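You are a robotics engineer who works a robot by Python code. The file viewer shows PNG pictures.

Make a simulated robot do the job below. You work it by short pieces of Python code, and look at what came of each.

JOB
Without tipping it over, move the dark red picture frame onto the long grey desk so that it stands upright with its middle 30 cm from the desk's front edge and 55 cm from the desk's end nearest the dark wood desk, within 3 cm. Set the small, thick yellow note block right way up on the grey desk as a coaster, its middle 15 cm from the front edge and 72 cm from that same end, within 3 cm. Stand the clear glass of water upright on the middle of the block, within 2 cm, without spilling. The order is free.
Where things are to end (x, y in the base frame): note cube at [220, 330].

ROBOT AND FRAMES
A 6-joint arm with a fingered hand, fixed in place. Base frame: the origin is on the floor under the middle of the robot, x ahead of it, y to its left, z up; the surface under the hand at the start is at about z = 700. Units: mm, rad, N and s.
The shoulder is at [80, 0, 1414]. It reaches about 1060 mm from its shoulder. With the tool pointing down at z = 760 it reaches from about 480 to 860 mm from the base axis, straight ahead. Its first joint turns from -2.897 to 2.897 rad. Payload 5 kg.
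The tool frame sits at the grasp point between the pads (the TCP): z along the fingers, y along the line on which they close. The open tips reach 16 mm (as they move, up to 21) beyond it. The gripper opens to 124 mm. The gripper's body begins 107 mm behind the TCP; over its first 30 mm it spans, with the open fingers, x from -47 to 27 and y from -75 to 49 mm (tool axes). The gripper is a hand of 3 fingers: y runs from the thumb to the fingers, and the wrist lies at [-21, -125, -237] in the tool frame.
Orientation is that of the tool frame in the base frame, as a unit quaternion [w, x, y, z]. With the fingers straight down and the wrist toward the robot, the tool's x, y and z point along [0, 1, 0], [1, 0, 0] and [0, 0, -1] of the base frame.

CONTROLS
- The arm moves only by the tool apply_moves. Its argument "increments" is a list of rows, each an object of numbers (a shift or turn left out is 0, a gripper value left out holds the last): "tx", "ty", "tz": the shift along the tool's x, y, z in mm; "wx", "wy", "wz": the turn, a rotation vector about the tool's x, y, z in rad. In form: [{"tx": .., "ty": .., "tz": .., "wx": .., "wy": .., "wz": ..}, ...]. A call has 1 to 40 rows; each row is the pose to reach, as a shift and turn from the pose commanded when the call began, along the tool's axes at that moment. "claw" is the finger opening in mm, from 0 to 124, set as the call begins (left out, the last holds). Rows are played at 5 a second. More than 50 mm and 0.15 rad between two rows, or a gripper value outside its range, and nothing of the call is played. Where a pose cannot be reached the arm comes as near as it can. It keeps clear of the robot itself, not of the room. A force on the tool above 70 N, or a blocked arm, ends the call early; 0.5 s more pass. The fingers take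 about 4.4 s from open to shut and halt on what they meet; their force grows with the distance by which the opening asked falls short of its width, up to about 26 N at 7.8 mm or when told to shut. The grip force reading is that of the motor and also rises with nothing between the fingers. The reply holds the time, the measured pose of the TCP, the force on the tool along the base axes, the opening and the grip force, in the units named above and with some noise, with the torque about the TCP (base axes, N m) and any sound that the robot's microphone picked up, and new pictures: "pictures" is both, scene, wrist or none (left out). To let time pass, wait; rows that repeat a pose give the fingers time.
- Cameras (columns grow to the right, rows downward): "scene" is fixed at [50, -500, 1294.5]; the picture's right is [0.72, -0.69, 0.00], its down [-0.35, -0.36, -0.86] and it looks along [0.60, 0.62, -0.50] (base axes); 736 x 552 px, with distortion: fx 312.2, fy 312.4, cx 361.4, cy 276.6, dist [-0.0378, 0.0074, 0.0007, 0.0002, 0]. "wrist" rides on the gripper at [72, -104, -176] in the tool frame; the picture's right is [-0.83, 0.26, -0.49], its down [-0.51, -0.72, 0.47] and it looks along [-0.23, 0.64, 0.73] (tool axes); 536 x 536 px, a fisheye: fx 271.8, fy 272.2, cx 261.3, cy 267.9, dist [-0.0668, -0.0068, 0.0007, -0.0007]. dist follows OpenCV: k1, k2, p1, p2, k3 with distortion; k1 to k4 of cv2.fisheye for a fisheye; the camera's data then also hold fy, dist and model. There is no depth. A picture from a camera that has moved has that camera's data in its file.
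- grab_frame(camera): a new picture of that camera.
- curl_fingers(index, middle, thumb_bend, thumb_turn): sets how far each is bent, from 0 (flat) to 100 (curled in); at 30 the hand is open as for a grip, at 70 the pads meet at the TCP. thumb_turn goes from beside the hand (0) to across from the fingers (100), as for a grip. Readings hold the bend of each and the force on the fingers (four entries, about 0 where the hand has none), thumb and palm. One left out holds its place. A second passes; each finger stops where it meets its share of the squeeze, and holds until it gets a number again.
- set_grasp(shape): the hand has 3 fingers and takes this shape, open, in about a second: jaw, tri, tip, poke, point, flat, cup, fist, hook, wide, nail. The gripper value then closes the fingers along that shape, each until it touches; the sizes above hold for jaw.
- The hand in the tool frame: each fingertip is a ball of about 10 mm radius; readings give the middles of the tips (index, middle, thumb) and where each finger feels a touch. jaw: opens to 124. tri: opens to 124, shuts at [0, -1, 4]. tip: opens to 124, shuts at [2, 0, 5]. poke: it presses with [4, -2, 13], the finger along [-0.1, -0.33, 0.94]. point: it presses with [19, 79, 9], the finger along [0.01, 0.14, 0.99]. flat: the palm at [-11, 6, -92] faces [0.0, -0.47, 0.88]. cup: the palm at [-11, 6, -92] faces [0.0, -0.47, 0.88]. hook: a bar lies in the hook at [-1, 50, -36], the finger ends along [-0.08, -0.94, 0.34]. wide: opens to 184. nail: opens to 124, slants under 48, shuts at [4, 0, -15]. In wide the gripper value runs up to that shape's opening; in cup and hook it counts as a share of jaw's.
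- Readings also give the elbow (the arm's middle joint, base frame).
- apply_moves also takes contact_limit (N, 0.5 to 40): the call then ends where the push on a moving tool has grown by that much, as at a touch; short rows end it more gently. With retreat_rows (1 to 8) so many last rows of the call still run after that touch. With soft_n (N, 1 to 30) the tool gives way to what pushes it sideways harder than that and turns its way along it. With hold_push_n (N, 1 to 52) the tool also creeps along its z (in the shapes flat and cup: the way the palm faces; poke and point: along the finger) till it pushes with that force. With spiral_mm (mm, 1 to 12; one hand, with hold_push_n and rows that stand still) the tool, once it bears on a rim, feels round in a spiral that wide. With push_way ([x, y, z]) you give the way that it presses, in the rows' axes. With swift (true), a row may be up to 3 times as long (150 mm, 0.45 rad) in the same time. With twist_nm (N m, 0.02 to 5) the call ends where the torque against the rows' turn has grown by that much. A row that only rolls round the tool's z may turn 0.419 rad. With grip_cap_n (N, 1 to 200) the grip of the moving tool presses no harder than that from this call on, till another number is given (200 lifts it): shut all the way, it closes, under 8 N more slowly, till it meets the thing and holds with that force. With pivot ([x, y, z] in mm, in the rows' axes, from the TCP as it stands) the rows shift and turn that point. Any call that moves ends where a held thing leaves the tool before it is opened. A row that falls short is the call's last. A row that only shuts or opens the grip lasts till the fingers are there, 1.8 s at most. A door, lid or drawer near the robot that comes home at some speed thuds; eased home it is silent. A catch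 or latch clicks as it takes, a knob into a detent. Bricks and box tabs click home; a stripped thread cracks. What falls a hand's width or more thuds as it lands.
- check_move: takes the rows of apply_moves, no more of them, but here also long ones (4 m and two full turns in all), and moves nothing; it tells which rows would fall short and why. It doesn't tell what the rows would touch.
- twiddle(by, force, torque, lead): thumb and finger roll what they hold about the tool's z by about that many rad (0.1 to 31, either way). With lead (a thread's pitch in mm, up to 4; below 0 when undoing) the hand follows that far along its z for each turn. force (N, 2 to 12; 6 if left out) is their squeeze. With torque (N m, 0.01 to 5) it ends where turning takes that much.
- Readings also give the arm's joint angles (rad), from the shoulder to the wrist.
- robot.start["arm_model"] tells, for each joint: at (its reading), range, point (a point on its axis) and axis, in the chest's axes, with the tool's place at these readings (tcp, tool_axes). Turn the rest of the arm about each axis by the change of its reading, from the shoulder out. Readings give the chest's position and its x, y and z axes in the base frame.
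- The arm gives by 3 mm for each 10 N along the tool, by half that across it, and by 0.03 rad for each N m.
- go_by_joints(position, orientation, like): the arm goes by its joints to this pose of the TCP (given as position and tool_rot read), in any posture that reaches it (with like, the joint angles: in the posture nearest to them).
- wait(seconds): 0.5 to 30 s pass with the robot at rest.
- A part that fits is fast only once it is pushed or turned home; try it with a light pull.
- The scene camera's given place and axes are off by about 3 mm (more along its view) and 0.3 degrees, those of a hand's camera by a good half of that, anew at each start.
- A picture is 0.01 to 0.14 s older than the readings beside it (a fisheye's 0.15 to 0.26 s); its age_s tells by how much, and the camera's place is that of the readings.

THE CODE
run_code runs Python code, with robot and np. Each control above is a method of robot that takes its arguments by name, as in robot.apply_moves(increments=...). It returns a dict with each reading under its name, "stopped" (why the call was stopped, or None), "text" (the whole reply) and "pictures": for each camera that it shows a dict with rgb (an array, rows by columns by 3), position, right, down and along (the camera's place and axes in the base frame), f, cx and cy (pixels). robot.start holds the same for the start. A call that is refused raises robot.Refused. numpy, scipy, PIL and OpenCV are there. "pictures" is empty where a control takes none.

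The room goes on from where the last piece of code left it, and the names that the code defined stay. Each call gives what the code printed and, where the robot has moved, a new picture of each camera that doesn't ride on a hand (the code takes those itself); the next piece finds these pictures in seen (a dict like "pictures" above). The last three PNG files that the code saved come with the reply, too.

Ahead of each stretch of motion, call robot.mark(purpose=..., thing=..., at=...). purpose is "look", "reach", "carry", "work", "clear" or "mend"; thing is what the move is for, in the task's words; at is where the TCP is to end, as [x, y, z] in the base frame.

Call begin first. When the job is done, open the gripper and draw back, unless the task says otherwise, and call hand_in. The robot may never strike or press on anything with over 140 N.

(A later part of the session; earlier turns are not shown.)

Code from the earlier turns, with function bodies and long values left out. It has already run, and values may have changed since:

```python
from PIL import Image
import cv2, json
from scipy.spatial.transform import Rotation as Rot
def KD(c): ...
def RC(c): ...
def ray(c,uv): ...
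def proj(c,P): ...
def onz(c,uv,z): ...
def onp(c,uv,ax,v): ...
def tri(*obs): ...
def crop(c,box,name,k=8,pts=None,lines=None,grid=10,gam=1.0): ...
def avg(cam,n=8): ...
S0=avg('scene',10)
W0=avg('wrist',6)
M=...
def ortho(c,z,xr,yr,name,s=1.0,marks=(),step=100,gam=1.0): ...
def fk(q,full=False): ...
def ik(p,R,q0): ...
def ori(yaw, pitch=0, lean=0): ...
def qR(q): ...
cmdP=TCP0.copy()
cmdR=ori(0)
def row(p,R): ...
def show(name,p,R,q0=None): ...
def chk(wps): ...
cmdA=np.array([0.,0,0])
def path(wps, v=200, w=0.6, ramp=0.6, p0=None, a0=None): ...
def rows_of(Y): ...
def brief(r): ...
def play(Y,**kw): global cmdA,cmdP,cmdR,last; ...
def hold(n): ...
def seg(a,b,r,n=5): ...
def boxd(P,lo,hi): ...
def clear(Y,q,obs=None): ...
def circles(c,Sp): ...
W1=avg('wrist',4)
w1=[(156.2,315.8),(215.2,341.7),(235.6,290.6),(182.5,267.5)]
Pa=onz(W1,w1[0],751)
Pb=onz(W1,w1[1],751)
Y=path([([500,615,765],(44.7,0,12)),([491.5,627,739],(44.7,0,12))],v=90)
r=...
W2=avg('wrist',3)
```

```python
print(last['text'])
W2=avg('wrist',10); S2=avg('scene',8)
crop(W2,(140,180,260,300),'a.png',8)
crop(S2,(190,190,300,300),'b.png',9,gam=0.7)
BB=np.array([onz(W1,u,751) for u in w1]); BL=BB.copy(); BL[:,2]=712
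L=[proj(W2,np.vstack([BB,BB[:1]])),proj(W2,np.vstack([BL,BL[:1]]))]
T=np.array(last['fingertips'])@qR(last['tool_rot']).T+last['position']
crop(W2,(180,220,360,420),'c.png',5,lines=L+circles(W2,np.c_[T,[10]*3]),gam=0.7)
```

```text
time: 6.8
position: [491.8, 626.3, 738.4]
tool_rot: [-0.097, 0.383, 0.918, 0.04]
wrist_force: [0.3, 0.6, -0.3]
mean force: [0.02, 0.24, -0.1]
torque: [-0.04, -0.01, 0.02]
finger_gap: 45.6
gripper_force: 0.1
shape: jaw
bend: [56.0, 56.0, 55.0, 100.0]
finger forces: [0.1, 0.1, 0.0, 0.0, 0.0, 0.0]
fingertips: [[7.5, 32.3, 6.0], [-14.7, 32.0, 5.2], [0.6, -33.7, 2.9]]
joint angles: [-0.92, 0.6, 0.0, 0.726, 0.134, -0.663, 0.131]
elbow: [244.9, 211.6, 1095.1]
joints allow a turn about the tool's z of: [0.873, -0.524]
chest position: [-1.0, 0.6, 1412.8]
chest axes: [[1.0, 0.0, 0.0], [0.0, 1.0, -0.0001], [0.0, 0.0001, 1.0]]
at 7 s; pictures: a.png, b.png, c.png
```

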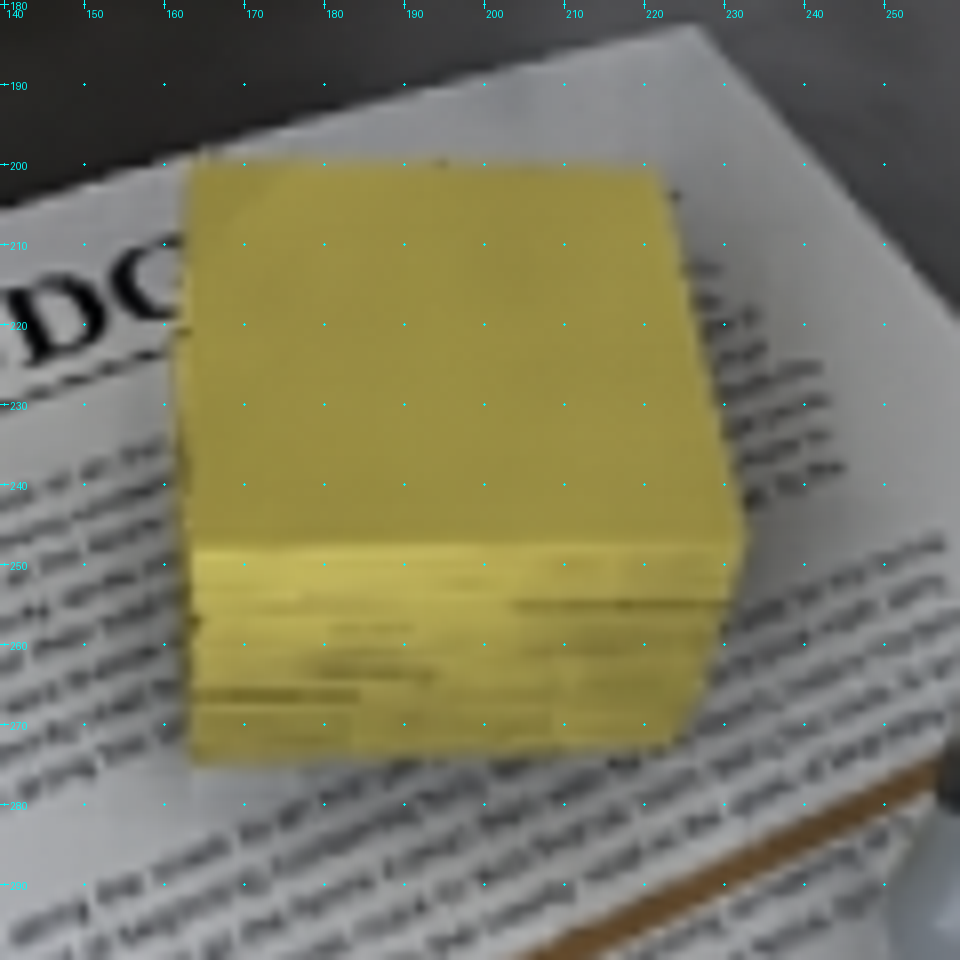

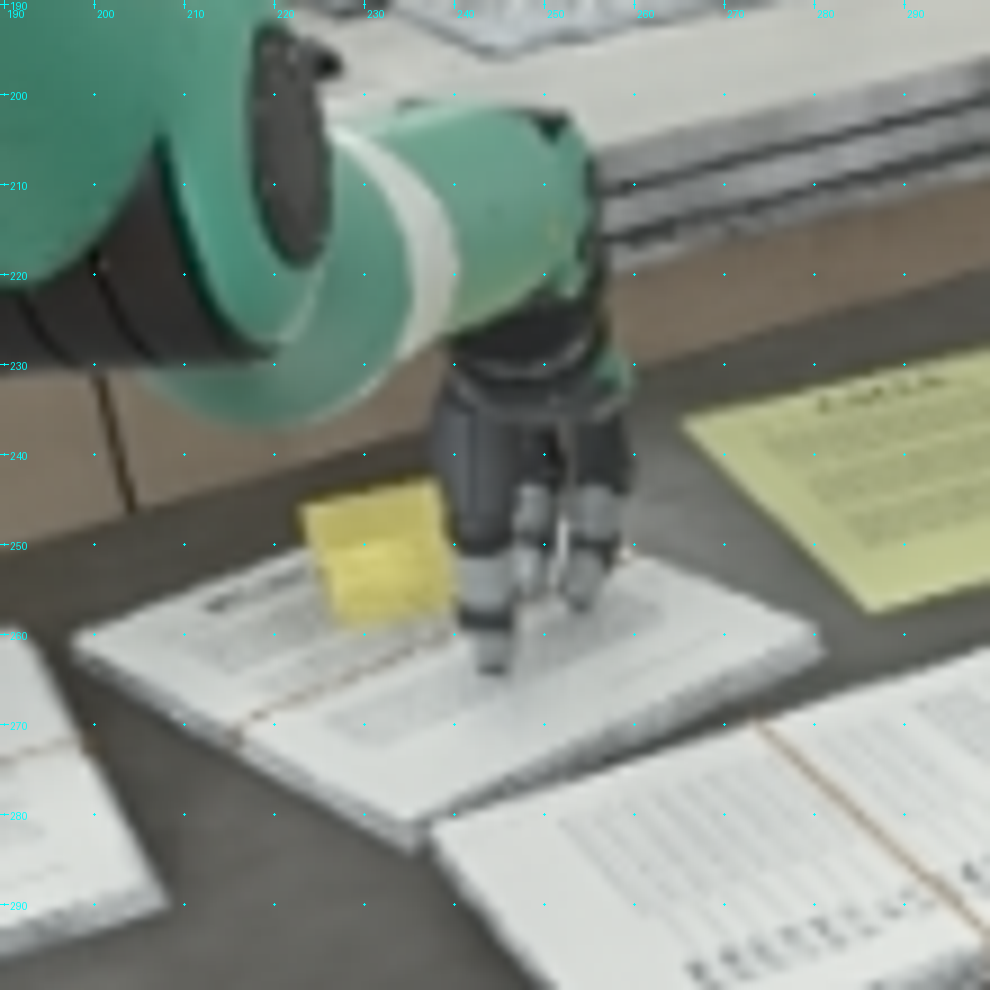

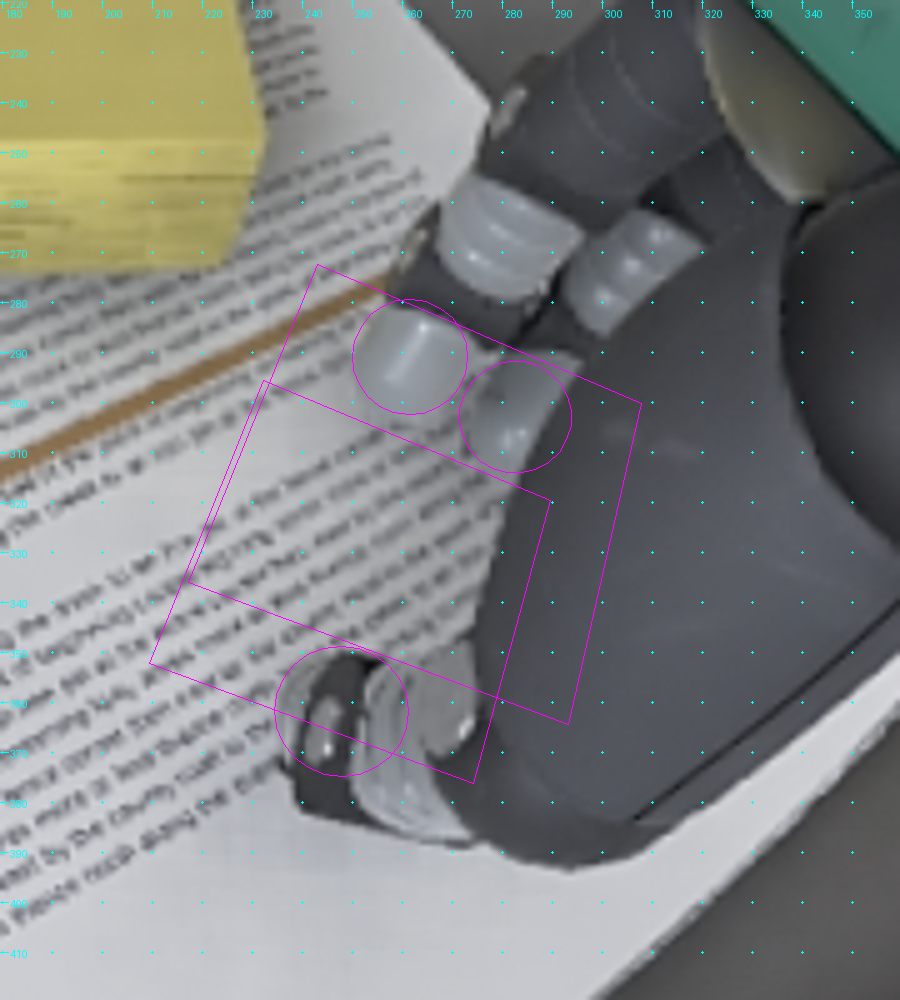

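```python
w2=[(161,248),(232.7,246.8),(221.8,200.6),(163.2,199)]
s2=[(225.3,250.3),(240.3,248.7),(237.6,242.7),(222.7,245.3)]
for a,b in zip(w2,s2): print(onz(W2,a,751),tri((W2,a),(S2,b)))
for a in [(163,275),(225,272.7)]: print(onz(W2,a,712))
ortho(W1,712,(300,700),(480,880),'a.png',0.5,step=50)
ortho(W2,712,(300,700),(480,880),'b.png',0.5,step=50)
```

```text
[435.431 709.824 751.   ] (array([438.283, 704.11 , 756.602]), [5.441203828864856, 1.1688905890619452])
[494.976 694.909 751.   ] (array([501.215, 699.83 , 744.098]), [2.2070413138344875, 0.48515039616575284])
[509.147 752.119 751.   ] (array([514.962, 755.963, 748.227]), [3.3246763926006624, 0.803211666803911])
[452.42  767.199 751.   ] (array([453.131, 760.945, 755.93 ]), [2.601852187849579, 0.6430987354919083])
[437.588 708.541 712.   ]
[496.095 693.82  712.   ]
at 7 s; pictures: a.png, b.png
```

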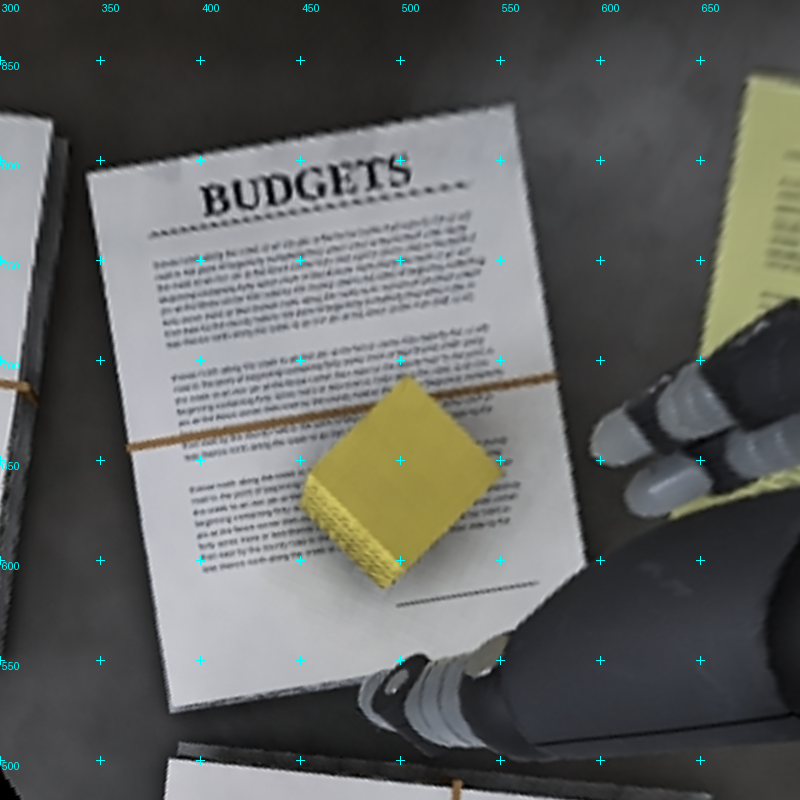

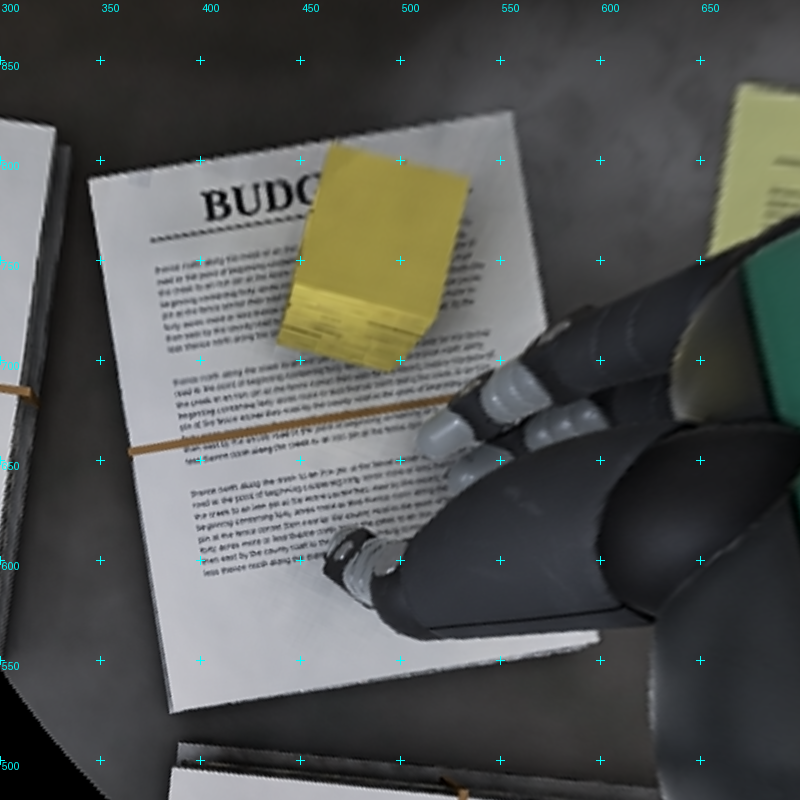

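```python
def rect(c,P00,P10,P11,P01,nx=240,ny=240,m=0.0):
    u,v=np.meshgrid(np.linspace(-m,1+m,nx),np.linspace(-m,1+m,ny)); u=u[...,None];v=v[...,None]
    P=(1-u)*(1-v)*P00+u*(1-v)*P10+u*v*P11+(1-u)*v*P01
    uv=proj(c,P.reshape(-1,3)).astype(np.float32).reshape(ny,nx,2)
    return cv2.remap(c['rgb'].astype(np.float32),uv[...,0],uv[...,1],cv2.INTER_CUBIC)
W2=avg('wrist',30)
B0=np.array([onz(W0,M[k][1],751) for k in ['blk_a','blk_b','blk_c','blk_d']]);B1=BB;B2=np.array([onz(W2,a,751) for a in w2])
def enh(a,s=5,g=18):
    x=cv2.GaussianBlur(a[...,:2].mean(2),(0,0),s); return np.clip(128+g*(x-np.median(x)),0,255)
tops=[rect(c,B[3],B[2],B[1],B[0],400,400,-0.04) for c,B in((W0,B0),(W1,B1),(W2,B2))]
Image.fromarray(np.hstack([enh(t,6,22) for t in tops]).astype(np.uint8)).save('a.png')
dz=np.array([0,0,-39.])
sides=[rect(c,B[0],B[1],B[1]+dz,B[0]+dz,600,400,0.1) for c,B in((W1,B1),(W2,B2))]
Image.fromarray(np.clip(np.hstack(sides),0,255).astype(np.uint8)).save('b.png')
```

```text
at 7 s; pictures: a.png, b.png
```

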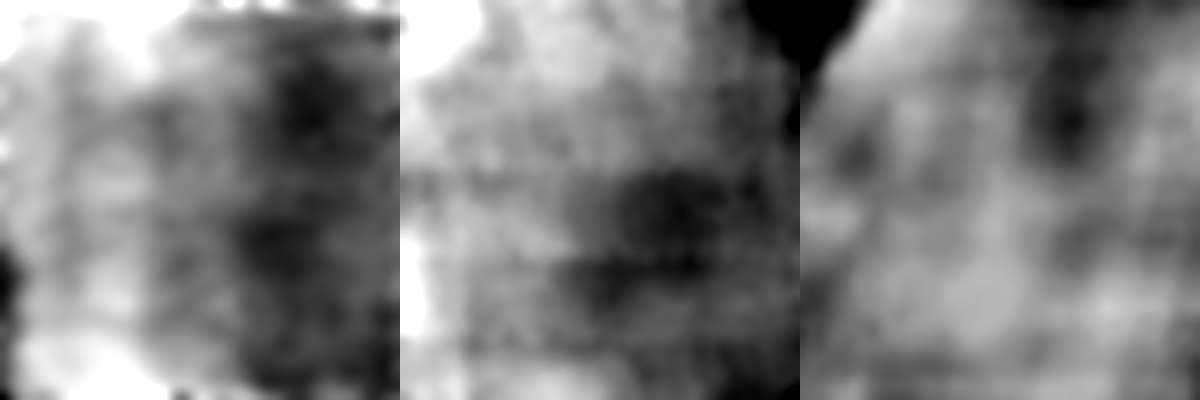

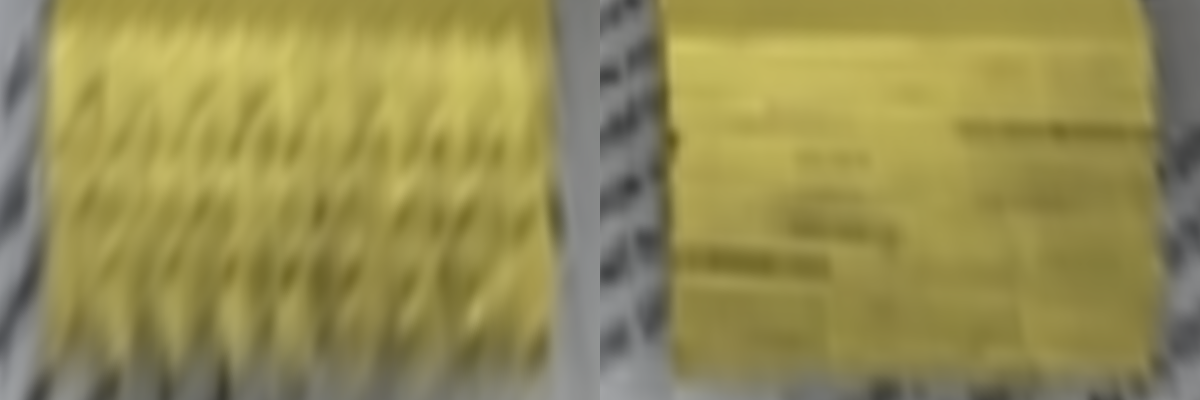

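```python
# shelf lower front edge from two wrist views (a line along x)
def yz(c,uv): d=ray(c,uv); return c['position'][1:],d[1:]/np.linalg.norm(d[1:])
crop(W2,(180,0,536,200),'a.png',4,grid=20)
Rr=ori(75,12,0); tipm=np.array([-3.2,71.5,4.1]); h=np.array([np.cos(np.radians(75)),np.sin(np.radians(75)),0])
C2=B2.mean(0); print(C2)
Pt=C2+h*10+[0,0,10]-Rr@tipm; print('touch tcp',Pt,'thumb',Pt+Rr@[0,-72,2])
Y=path([([478,642,757],(58,7,6)),(Pt+[0,0,10],(75,12,0))],v=80,w=0.5)
q=clear(Y,np.array(last['joint angles']))
TO=np.array([[9.5, 71.1, 3.8], [-15.8, 72.0, 4.4], [-0.7, -71.7, 1.7]])
for y in Y:
    R=ori(*y[3:]); T=TO@R.T+y[:3]; L=(T-C2+[0,0,20])@Rot.from_euler('z',75,degrees=True).as_matrix()
    print(y.round(),(boxd(L,[-30,-30,-20],[30,30,20])-10).round(),T[:,2].round())
print(q,robot.check_move(increments=rows_of(Y)+[row(Pt,Rr),row(Pt-95*h,Rr)])['text'])
```

```text
[472.993 731.013 751.   ]
touch tcp [454.169 673.122 750.145] thumb [436.049 605.497 733.219]
10 rows; clearance {'shelf': 18, 'monitor': 149, 'glass': 249, 'chair': 237, 'love': 218, 'frame2': 162, 'cup': 106} joint margin 0.70 ikerr 0.0
[491. 627. 740.  45.   0.  12.] [ 31.  54. 118.] [738. 732. 738.]
[490. 629. 743.  47.   1.  11.] [ 27.  50. 118.] [743. 738. 740.]
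[486. 633. 750.  51.   4.   9.] [ 18.  42. 117.] [752. 747. 743.]
[482. 638. 755.  55.   6.   7.] [ 10.  32. 115.] [759. 756. 746.]
[477. 644. 757.  59.   7.   6.] [  4.  22. 112.] [764. 761. 746.]
[471. 651. 759.  64.   9.   4.] [  6.  13. 107.] [767. 765. 746.]
[465. 659. 760.  68.  10.   2.] [  8.   7. 102.] [769. 768. 745.]
[458. 667. 760.  72.  11.   1.] [10.  9. 95.] [771. 770. 744.]
[455. 672. 760.  75.  12.   0.] [10. 10. 91.] [771. 771. 744.]
[454. 673. 760.  75.  12.  -0.] [10. 10. 91.] [771. 771. 744.]
[-0.961  0.59   0.     0.745  0.499 -0.567 -0.664] every row is in reach
fingertips at the last pose, as now bent (base frame): [[430.0, 615.0, 752.0], [453.0, 609.0, 752.0], [421.0, 550.0, 740.0]]
at 7 s; pictures: scene, a.png
```

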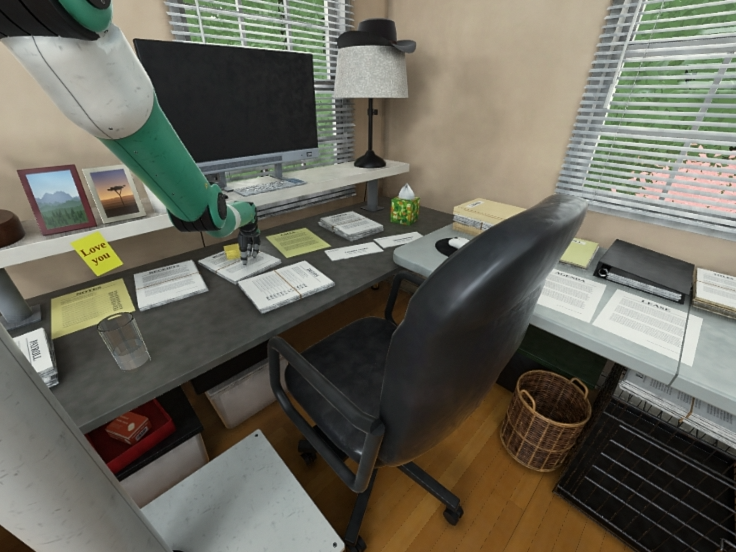

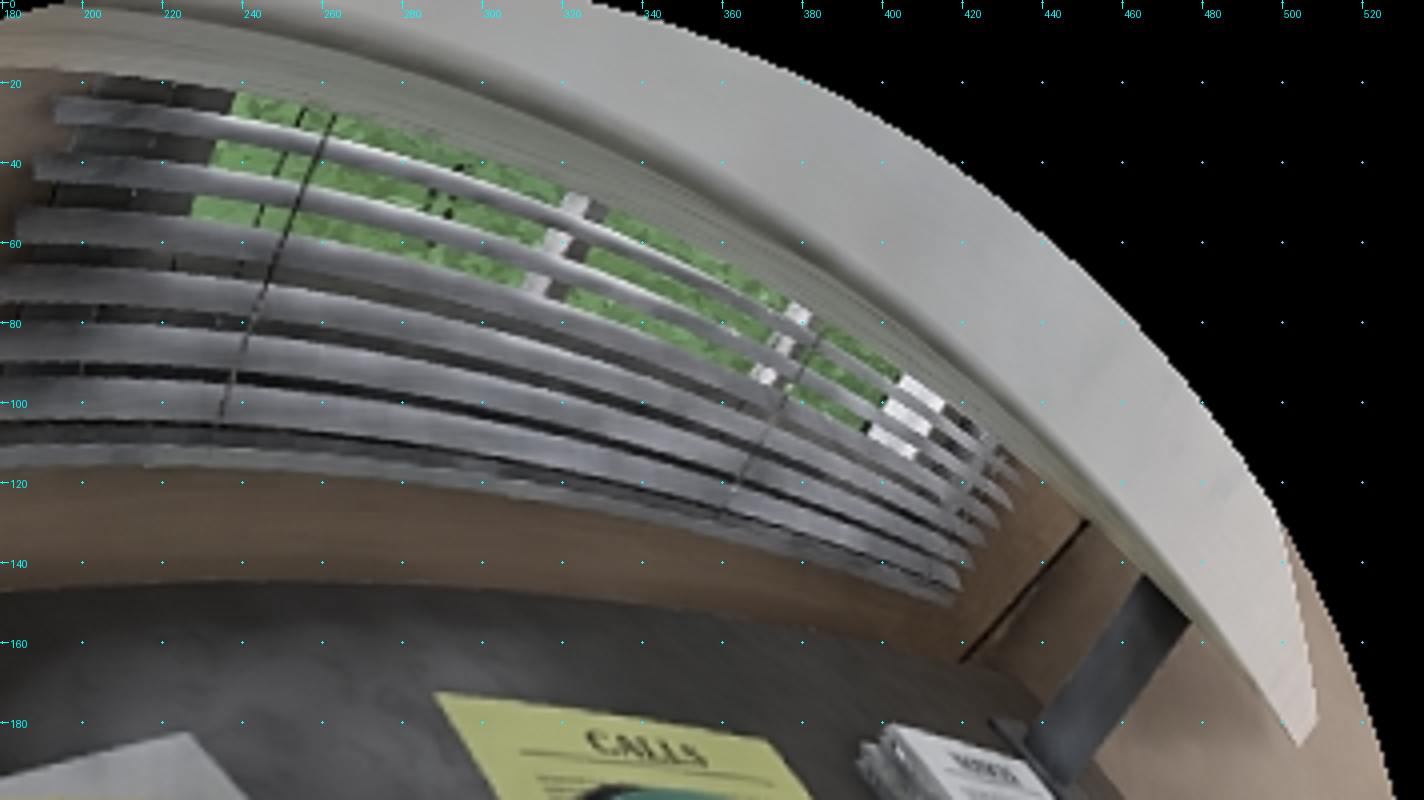

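```python
print(onp(W2,(300,21),1,635),onp(W2,(400,73),1,635))
A=(75,13.5,0);Rr=ori(*A); Pt=C2+h*10+[0,0,10]-Rr@tipm; print(Pt,Pt+Rr@[0,-72,2])
Y=path([([480,638,758],(56,8,6)),(Pt+[0,0,9],A)],v=80,w=0.5)
q=clear(Y,np.array(last['joint angles']))
robot.mark(purpose='mend',thing='yellow note block',at=[float(v) for v in (Pt-95*h).round()])
r=play(Y,claw=124)
W3=avg('wrist',12)
Image.fromarray(W3['rgb'].astype(np.uint8)).resize((1072,1072),Image.LANCZOS).save('w.png')
uv=proj(W3,B2); c=uv.mean(0).astype(int)
crop(W3,(c[0]-70,c[1]-60,c[0]+70,c[1]+80),'a.png',7,pts=uv)
```

```text
[435.036 635.    930.829] [483.697 635.    931.631]
[454.249 673.42  748.295] [436.249 606.246 729.543]
10 rows; clearance {'shelf': 23, 'monitor': 152, 'glass': 243, 'chair': 235, 'love': 218, 'frame2': 165, 'cup': 106} joint margin 0.70 ikerr 0.0
{'stopped': None, 'time': 9.1, 'position': [454.8, 673.9, 757.4], 'wrist_force': [0.2, 0.9, -0.2], 'torque': [-0.01, -0.01, -0.01], 'finger_gap': 122.1, 'gripper_force': 0.0, 'finger forces': [0.1, 0.0, 0.0, 0.0, 0.0, 0.1], 'fingertips': [[8.9, 71.1, 3.5], [-15.7, 71.8, 4.9], [-0.6, -72.4, 1.8]], 'joint angles': [-0.958, 0.579, 0.0, 0.742, 0.545, -0.536, -0.712]}
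{"joints allow a turn about the tool's z of": [0.175, -0.349]}
cmd [454.249 673.42  757.295] [75.  13.5  0. ] rot err deg [ 0.147 -0.117  0.183]
at 9 s; pictures: scene, w.png, a.png
```

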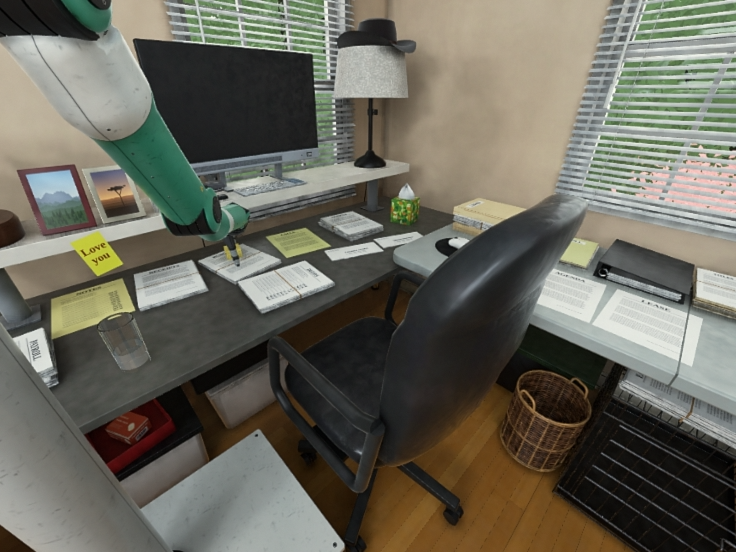

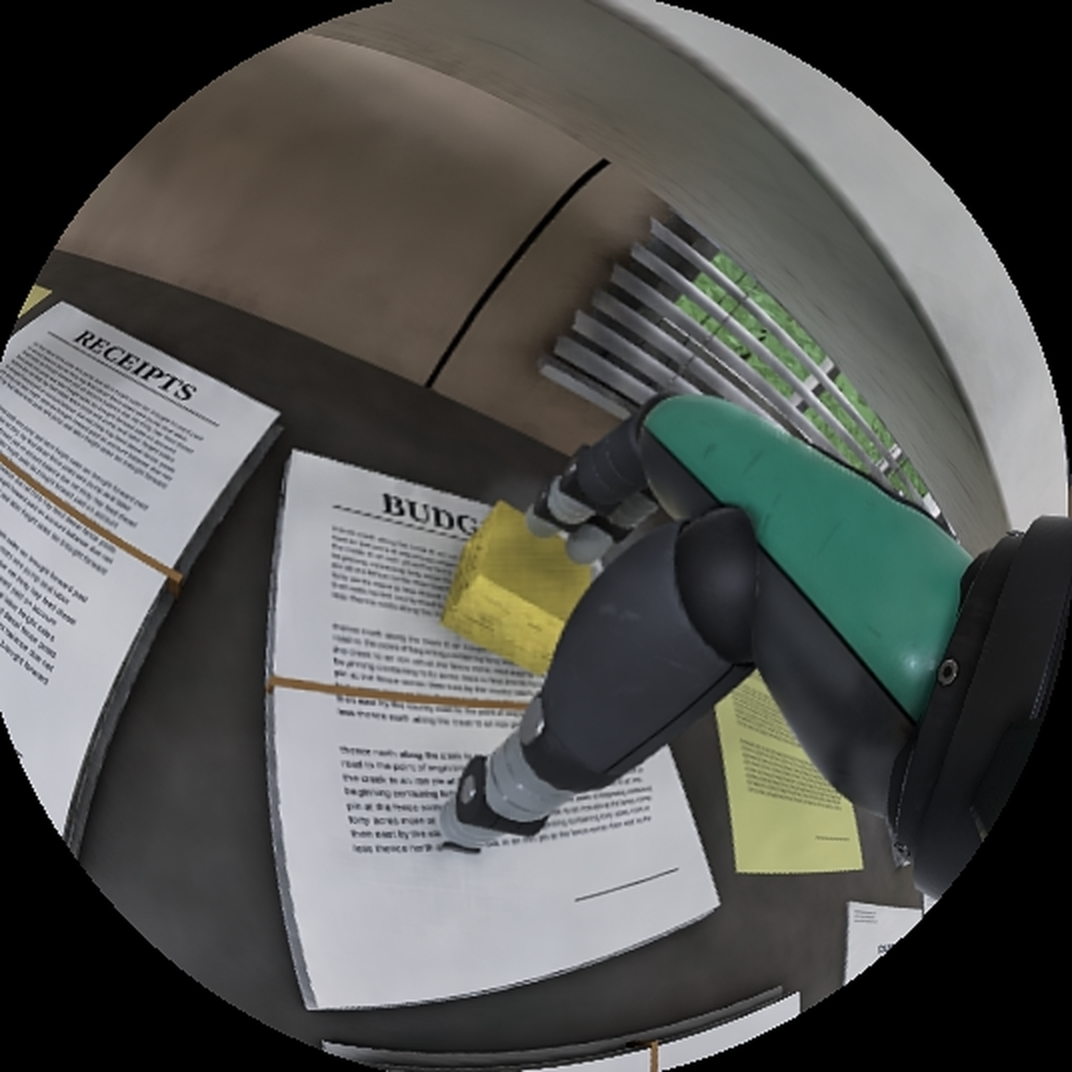

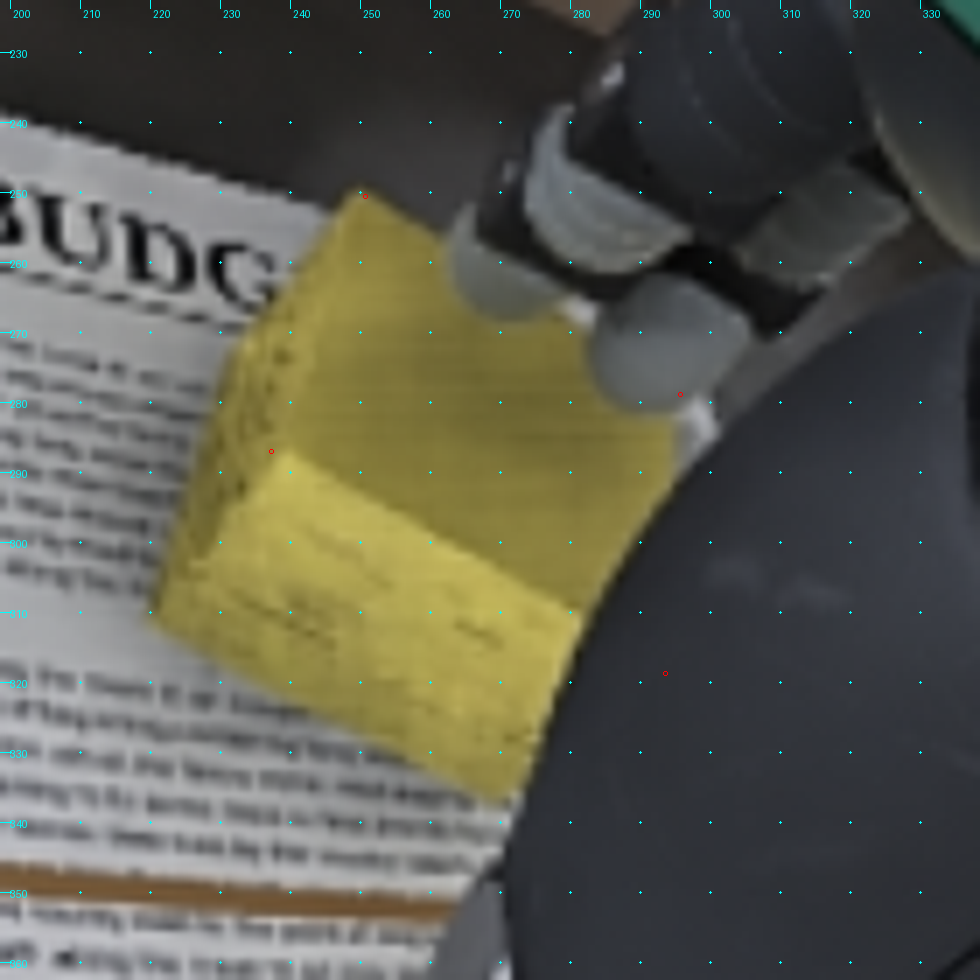

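```python
Y=np.array([np.r_[cmdP+[0,0,-d],cmdA] for d in (3,6,8,9.5,11,12)])
r=play(Y,contact_limit=2.5)
```

```text
STOPPED time: 10.8
position: [454.9, 673.6, 748.8]
tool_rot: [0.017, 0.128, 0.985, 0.119]
wrist_force: [-0.2, 0.5, 0.1]
torque: [0.07, -0.05, -0.01]
finger_gap: 122.1
gripper_force: 0.2
shape: jaw
bend: [31.0, 30.0, 30.0, 97.0]
finger forces: [0.0, 1.1, 0.0, 0.1, 0.0, 0.0]
fingertips: [[8.9, 71.1, 3.5], [-14.6, 72.4, 5.2], [-0.6, -72.4, 1.8]]
touch: [-, [-10.8, 77.0, 15.5], -]
joint angles: [-0.958, 0.59, 0.0, 0.698, 0.579, -0.506, -0.752]
elbow: [231.7, 219.0, 1094.1]
joints allow a turn about the tool's z of: [0.175, -0.349]
chest position: [-1.0, 0.5, 1412.8]
chest axes: [[1.0, 0.0, 0.0], [0.0, 1.0, 0.0], [0.0, 0.0, 1.0]]
stopped in row 6: the force on the tool changed by as much as was asked; the commanded pose now lies on the row's line, as far along as the tool got
{'stopped': "stopped in row 6: the force on the tool changed by as much as was asked; the commanded pose now lies on the row's line, as far along as the tool got", 'time': 10.8, 'position': [454.9, 673.6, 748.8], 'wrist_force': [-0.2, 0.5, 0.1], 'torque': [0.07, -0.05, -0.01], 'finger_gap': 122.1, 'gripper_force': 0.2, 'finger forces': [0.0, 1.1, 0.0, 0.1, 0.0, 0.0], 'fingertips': [[8.9, 71.1, 3.5], [-14.6, 72.4, 5.2], [-0.6, -72.4, 1.8]], 'joint angles': [-0.958, 0.59, 0.0, 0.698, 0.579, -0.506, -0.752]}
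{'touch': [None, [-10.8, 77.0, 15.5], None], "joints allow a turn about the tool's z of": [0.175, -0.349], 'stopped in row 6': "the force on the tool changed by as much as was asked; the commanded pose now lies on the row's line, as far along as the tool got"}
cmd [454.9 673.6 748.8] [75.  13.5  0. ] rot err deg [ 0.245 -0.245  0.171]
at 11 s; pictures: scene
```

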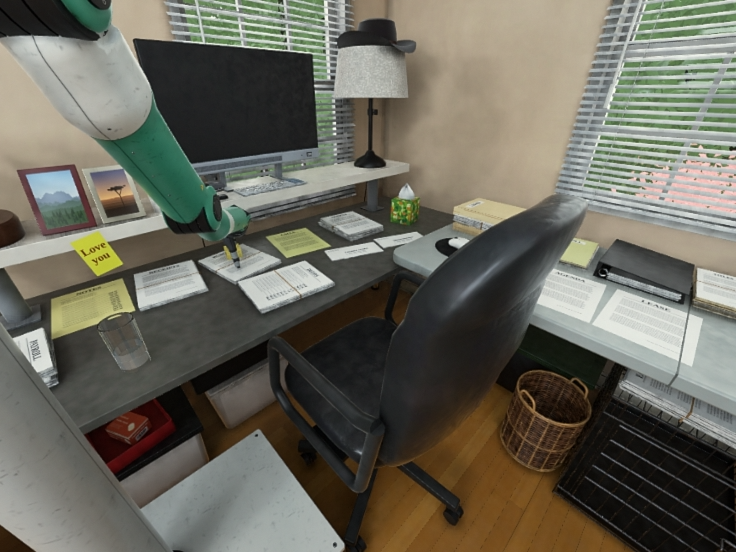

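```python
cmdP=np.array([454.25,673.42,748.6])
Y=path([(cmdP-36*h,cmdA)],v=40,ramp=0.4)
r=play(Y,hold_push_n=3.5,push_way=[float(v) for v in cmdR.T@[0,0,-1.]])
print(r['text'].split('\n')[-2:])
W4=avg('wrist',4)
uv=proj(W4,B2-36*h); c=uv.mean(0).astype(int)
crop(W4,(c[0]-70,c[1]-60,c[0]+70,c[1]+80),'a.png',7,pts=uv)
```

```text
{'stopped': None, 'time': 12.6, 'position': [444.5, 639.3, 748.3], 'wrist_force': [0.0, 1.5, 4.6], 'torque': [0.27, -0.11, -0.02], 'finger_gap': 122.1, 'gripper_force': 0.1, 'finger forces': [0.0, 3.6, 0.1, 0.1, 0.0, 0.0], 'fingertips': [[8.9, 71.1, 3.5], [-15.6, 73.3, 3.7], [-0.6, -72.4, 1.8]], 'joint angles': [-0.937, 0.459, 0.0, 0.915, 0.536, -0.581, -0.707]}
{'touch': [None, [-11.0, 76.4, 14.9], None], "joints allow a turn about the tool's z of": [1.571, -0.698]}
cmd [444.933 638.647 748.6  ] [75.  13.5  0. ] rot err deg [ 0.455 -0.502  0.133]
['chest position: [-1.1, 0.5, 1412.8]', 'chest axes: [[1.0, 0.0, 0.0001], [0.0, 1.0, 0.0], [-0.0001, 0.0, 1.0]]']
at 13 s; pictures: scene, a.png
```

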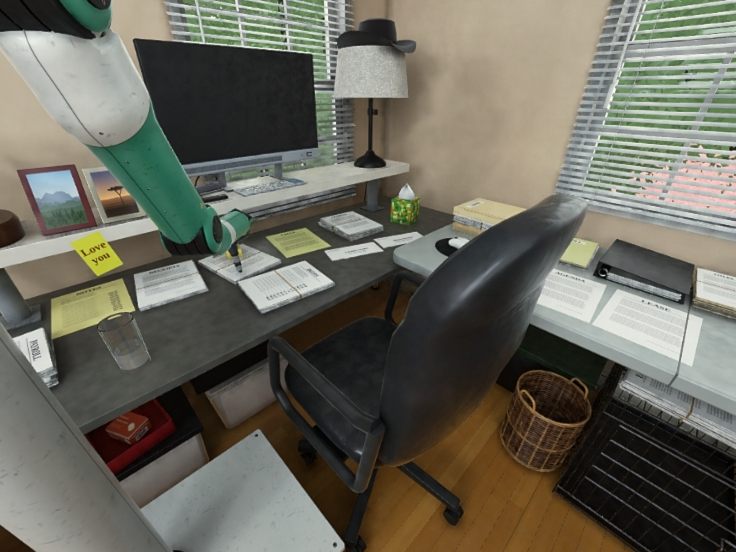

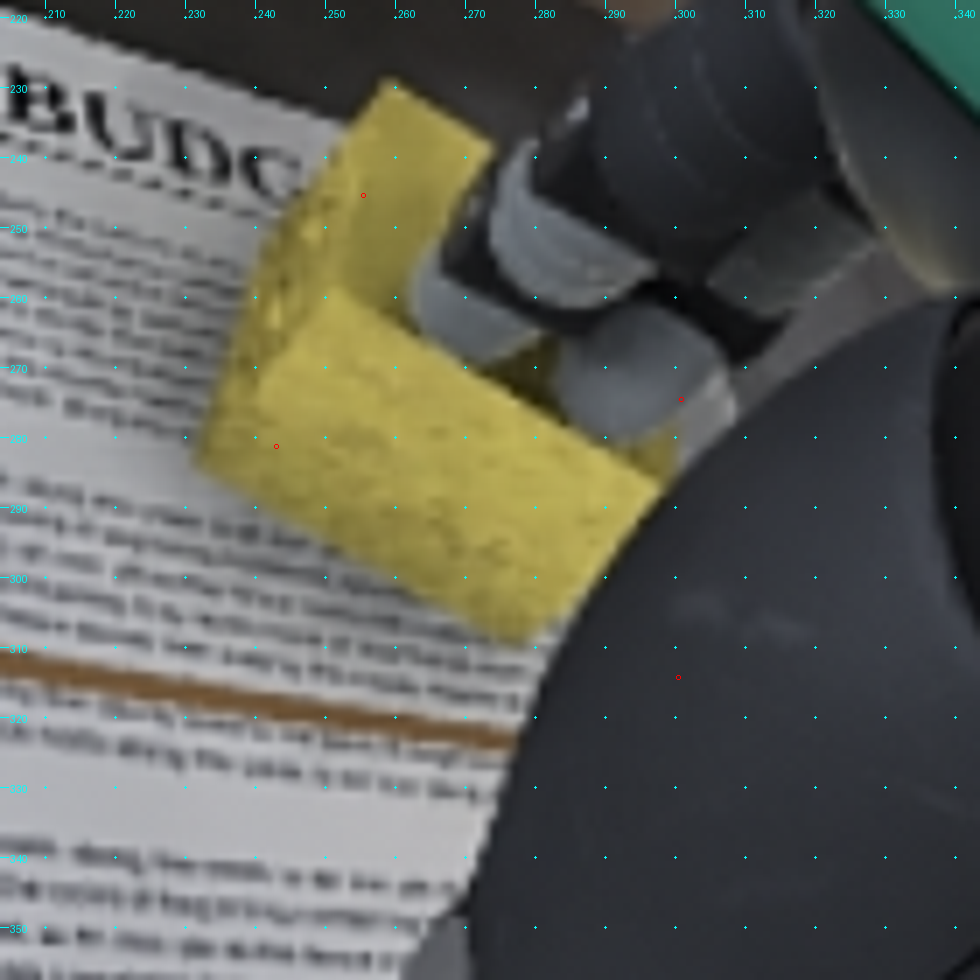

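```python
r=robot.curl_fingers(index=17,middle=17,thumb_turn=45); last=r; brief(r); print(r['bend'])
T=np.array(r['fingertips']); print(T@qR(r['tool_rot']).T+r['position'], np.linalg.norm(T-[-21,-125,-237],axis=1))
W5=avg('wrist',6)
Image.fromarray(W5['rgb'].astype(np.uint8)).resize((1072,1072),Image.LANCZOS).save('w.png')
uv=proj(W5,B2); c=uv.mean(0).astype(int)
crop(W5,(c[0]-70,c[1]-60,c[0]+70,c[1]+80),'a.png',7,pts=uv)
```

```text
{'stopped': None, 'time': 13.8, 'position': [445.4, 637.8, 745.8], 'wrist_force': [-0.9, -0.4, 0.7], 'torque': [-0.02, -0.02, 0.01], 'finger_gap': 150.6, 'gripper_force': 0.0, 'finger forces': [0.0, 0.1, 0.0, 0.0, 0.0, 0.0], 'fingertips': [[11.5, 90.3, -5.6], [-14.6, 93.5, -1.2], [24.5, -74.6, 0.9]], 'joint angles': [-0.937, 0.463, 0.0, 0.909, 0.527, -0.59, -0.698]}
{'mean force': [-0.17, 0.15, 0.92]}
cmd [444.933 638.647 748.6  ] [75.  13.5  0. ] rot err deg [-0.078 -0.087  0.18 ]
[19.0, 20.0, 27.0, 85.0]
[[456.368 724.398 772.224]
 [482.663 721.718 768.736]
 [403.242 574.119 727.532]] [317.736 321.535 247.4  ]
at 14 s; pictures: scene, w.png, a.png
```

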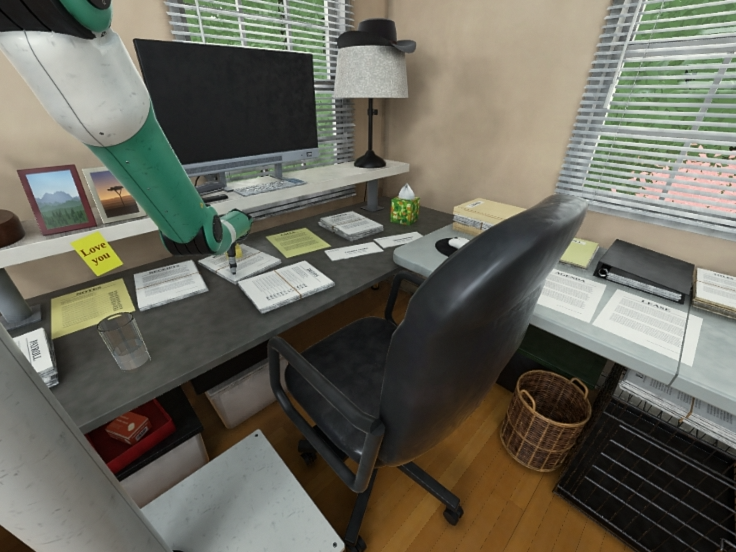

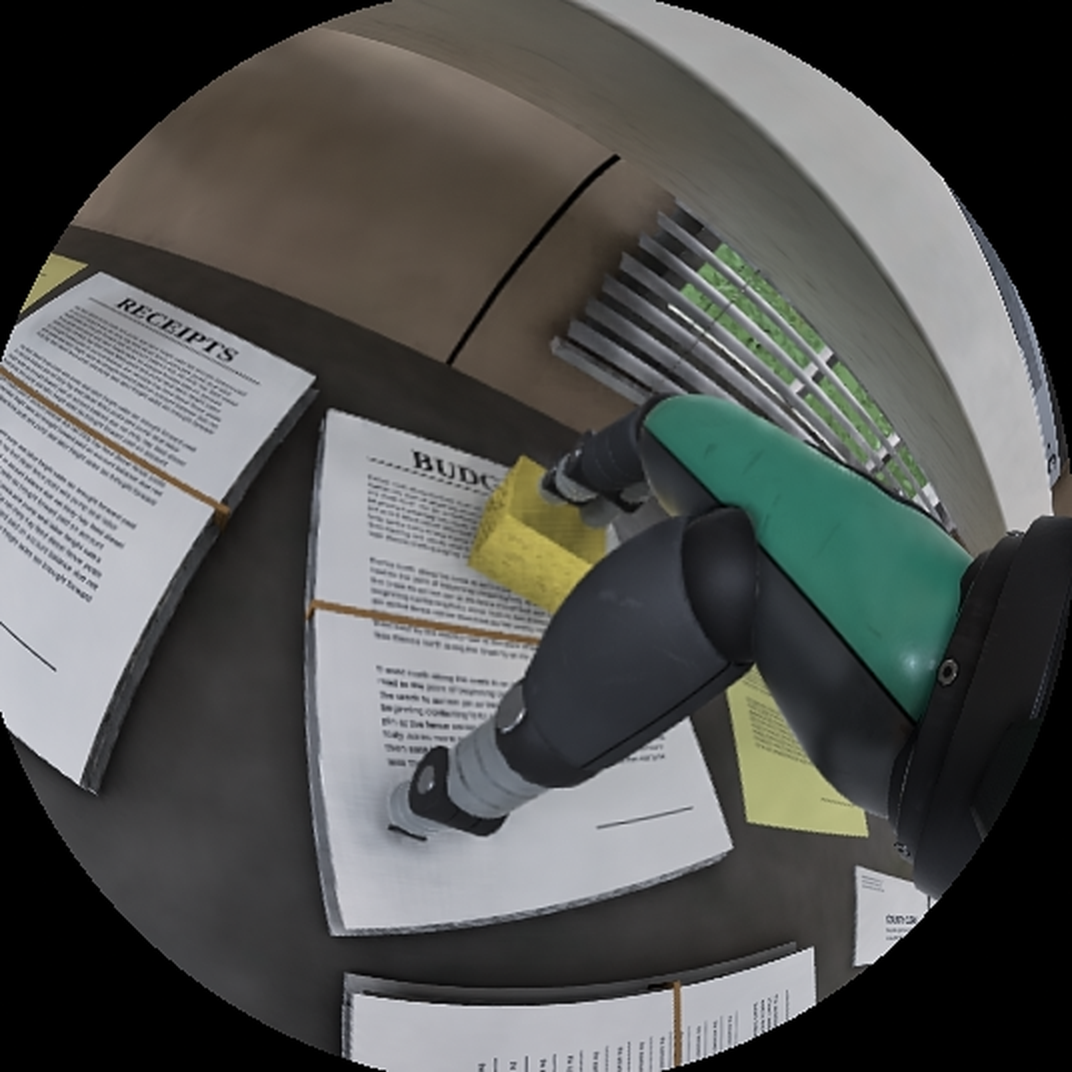

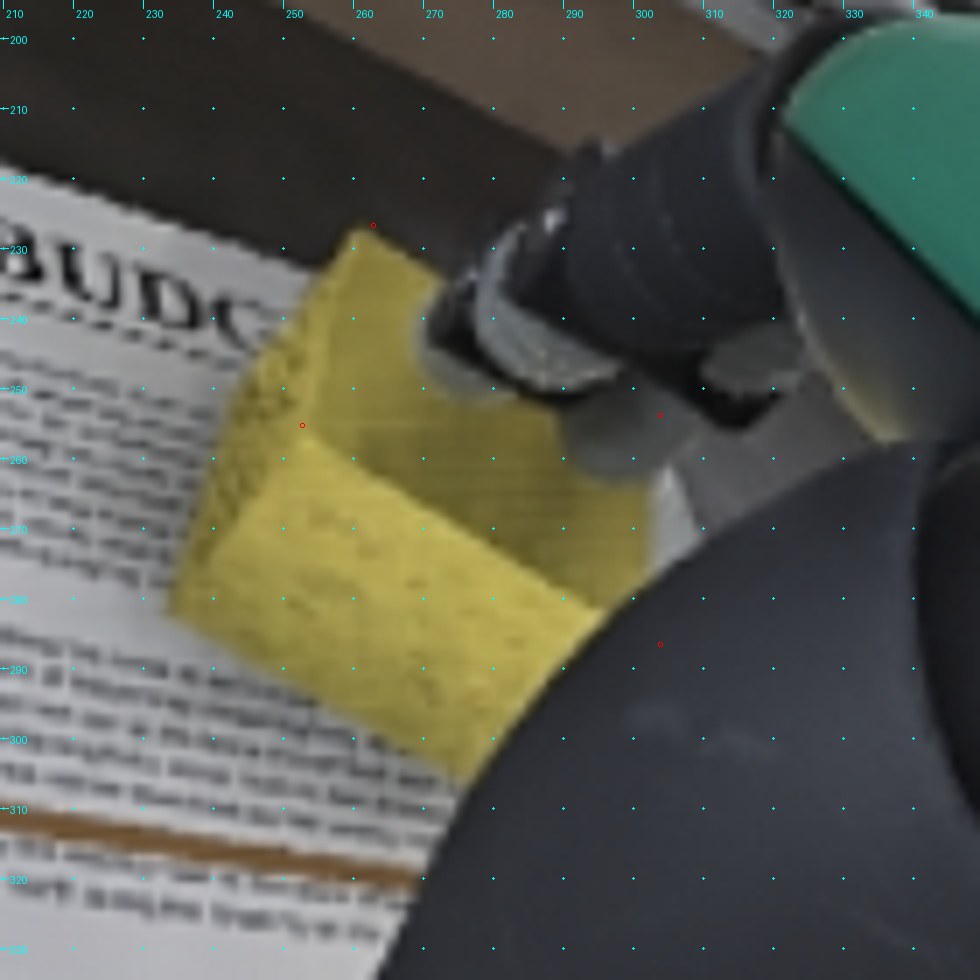

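```python
cmdP=np.array([444.93,638.65,745.8])
print(robot.check_move(increments=[{'tx':0}])['text'])
W5=avg('wrist',6)
Image.fromarray(W5['rgb'].astype(np.uint8)).resize((1072,1072),Image.LANCZOS).save('w.png')
print(W5['position'], cmdP+cmdR@[72,-104,-176])
# shelf lower edge from several views
obs=[(W1,(150,119)),(W1,(250,118)),(W2,(300,21)),(W2,(400,73)),(W5,(350,60)),(W5,(425,145))]
A_=np.zeros((2,2));b_=np.zeros(2)
for c,u in obs:
    p,d=yz(c,u);Mx=np.eye(2)-np.outer(d,d);A_+=Mx;b_+=Mx@p; print(p,d)
print(np.linalg.solve(A_,b_))
print(tri((W2,(163.2,199)),(W3,(250,248.5))),tri((W2,(163,248)),(W3,(238.3,286.5))))
```

```text
every row is in reach
fingertips at the last pose, as now bent (base frame): [[457.0, 725.0, 772.0], [483.0, 722.0, 769.0], [403.0, 574.0, 728.0]]
[336.5 519.6 891.5] [338.576 519.918 892.659]
[527.  977.3] [ 0.91  -0.415]
[527.  977.3] [ 0.908 -0.419]
[577.8 924.8] [0.994 0.105]
[577.8 924.8] [0.993 0.119]
[519.6 891.5] [0.965 0.261]
[519.6 891.5] [0.973 0.229]
[640.343 926.527]
(array([451.935, 768.425, 751.075]), [1.091171299524127, 1.0611702468725273]) (array([436.706, 710.02 , 751.079]), [0.8361992538110562, 0.8042957893440058])
at 14 s; pictures: scene, w.png
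```

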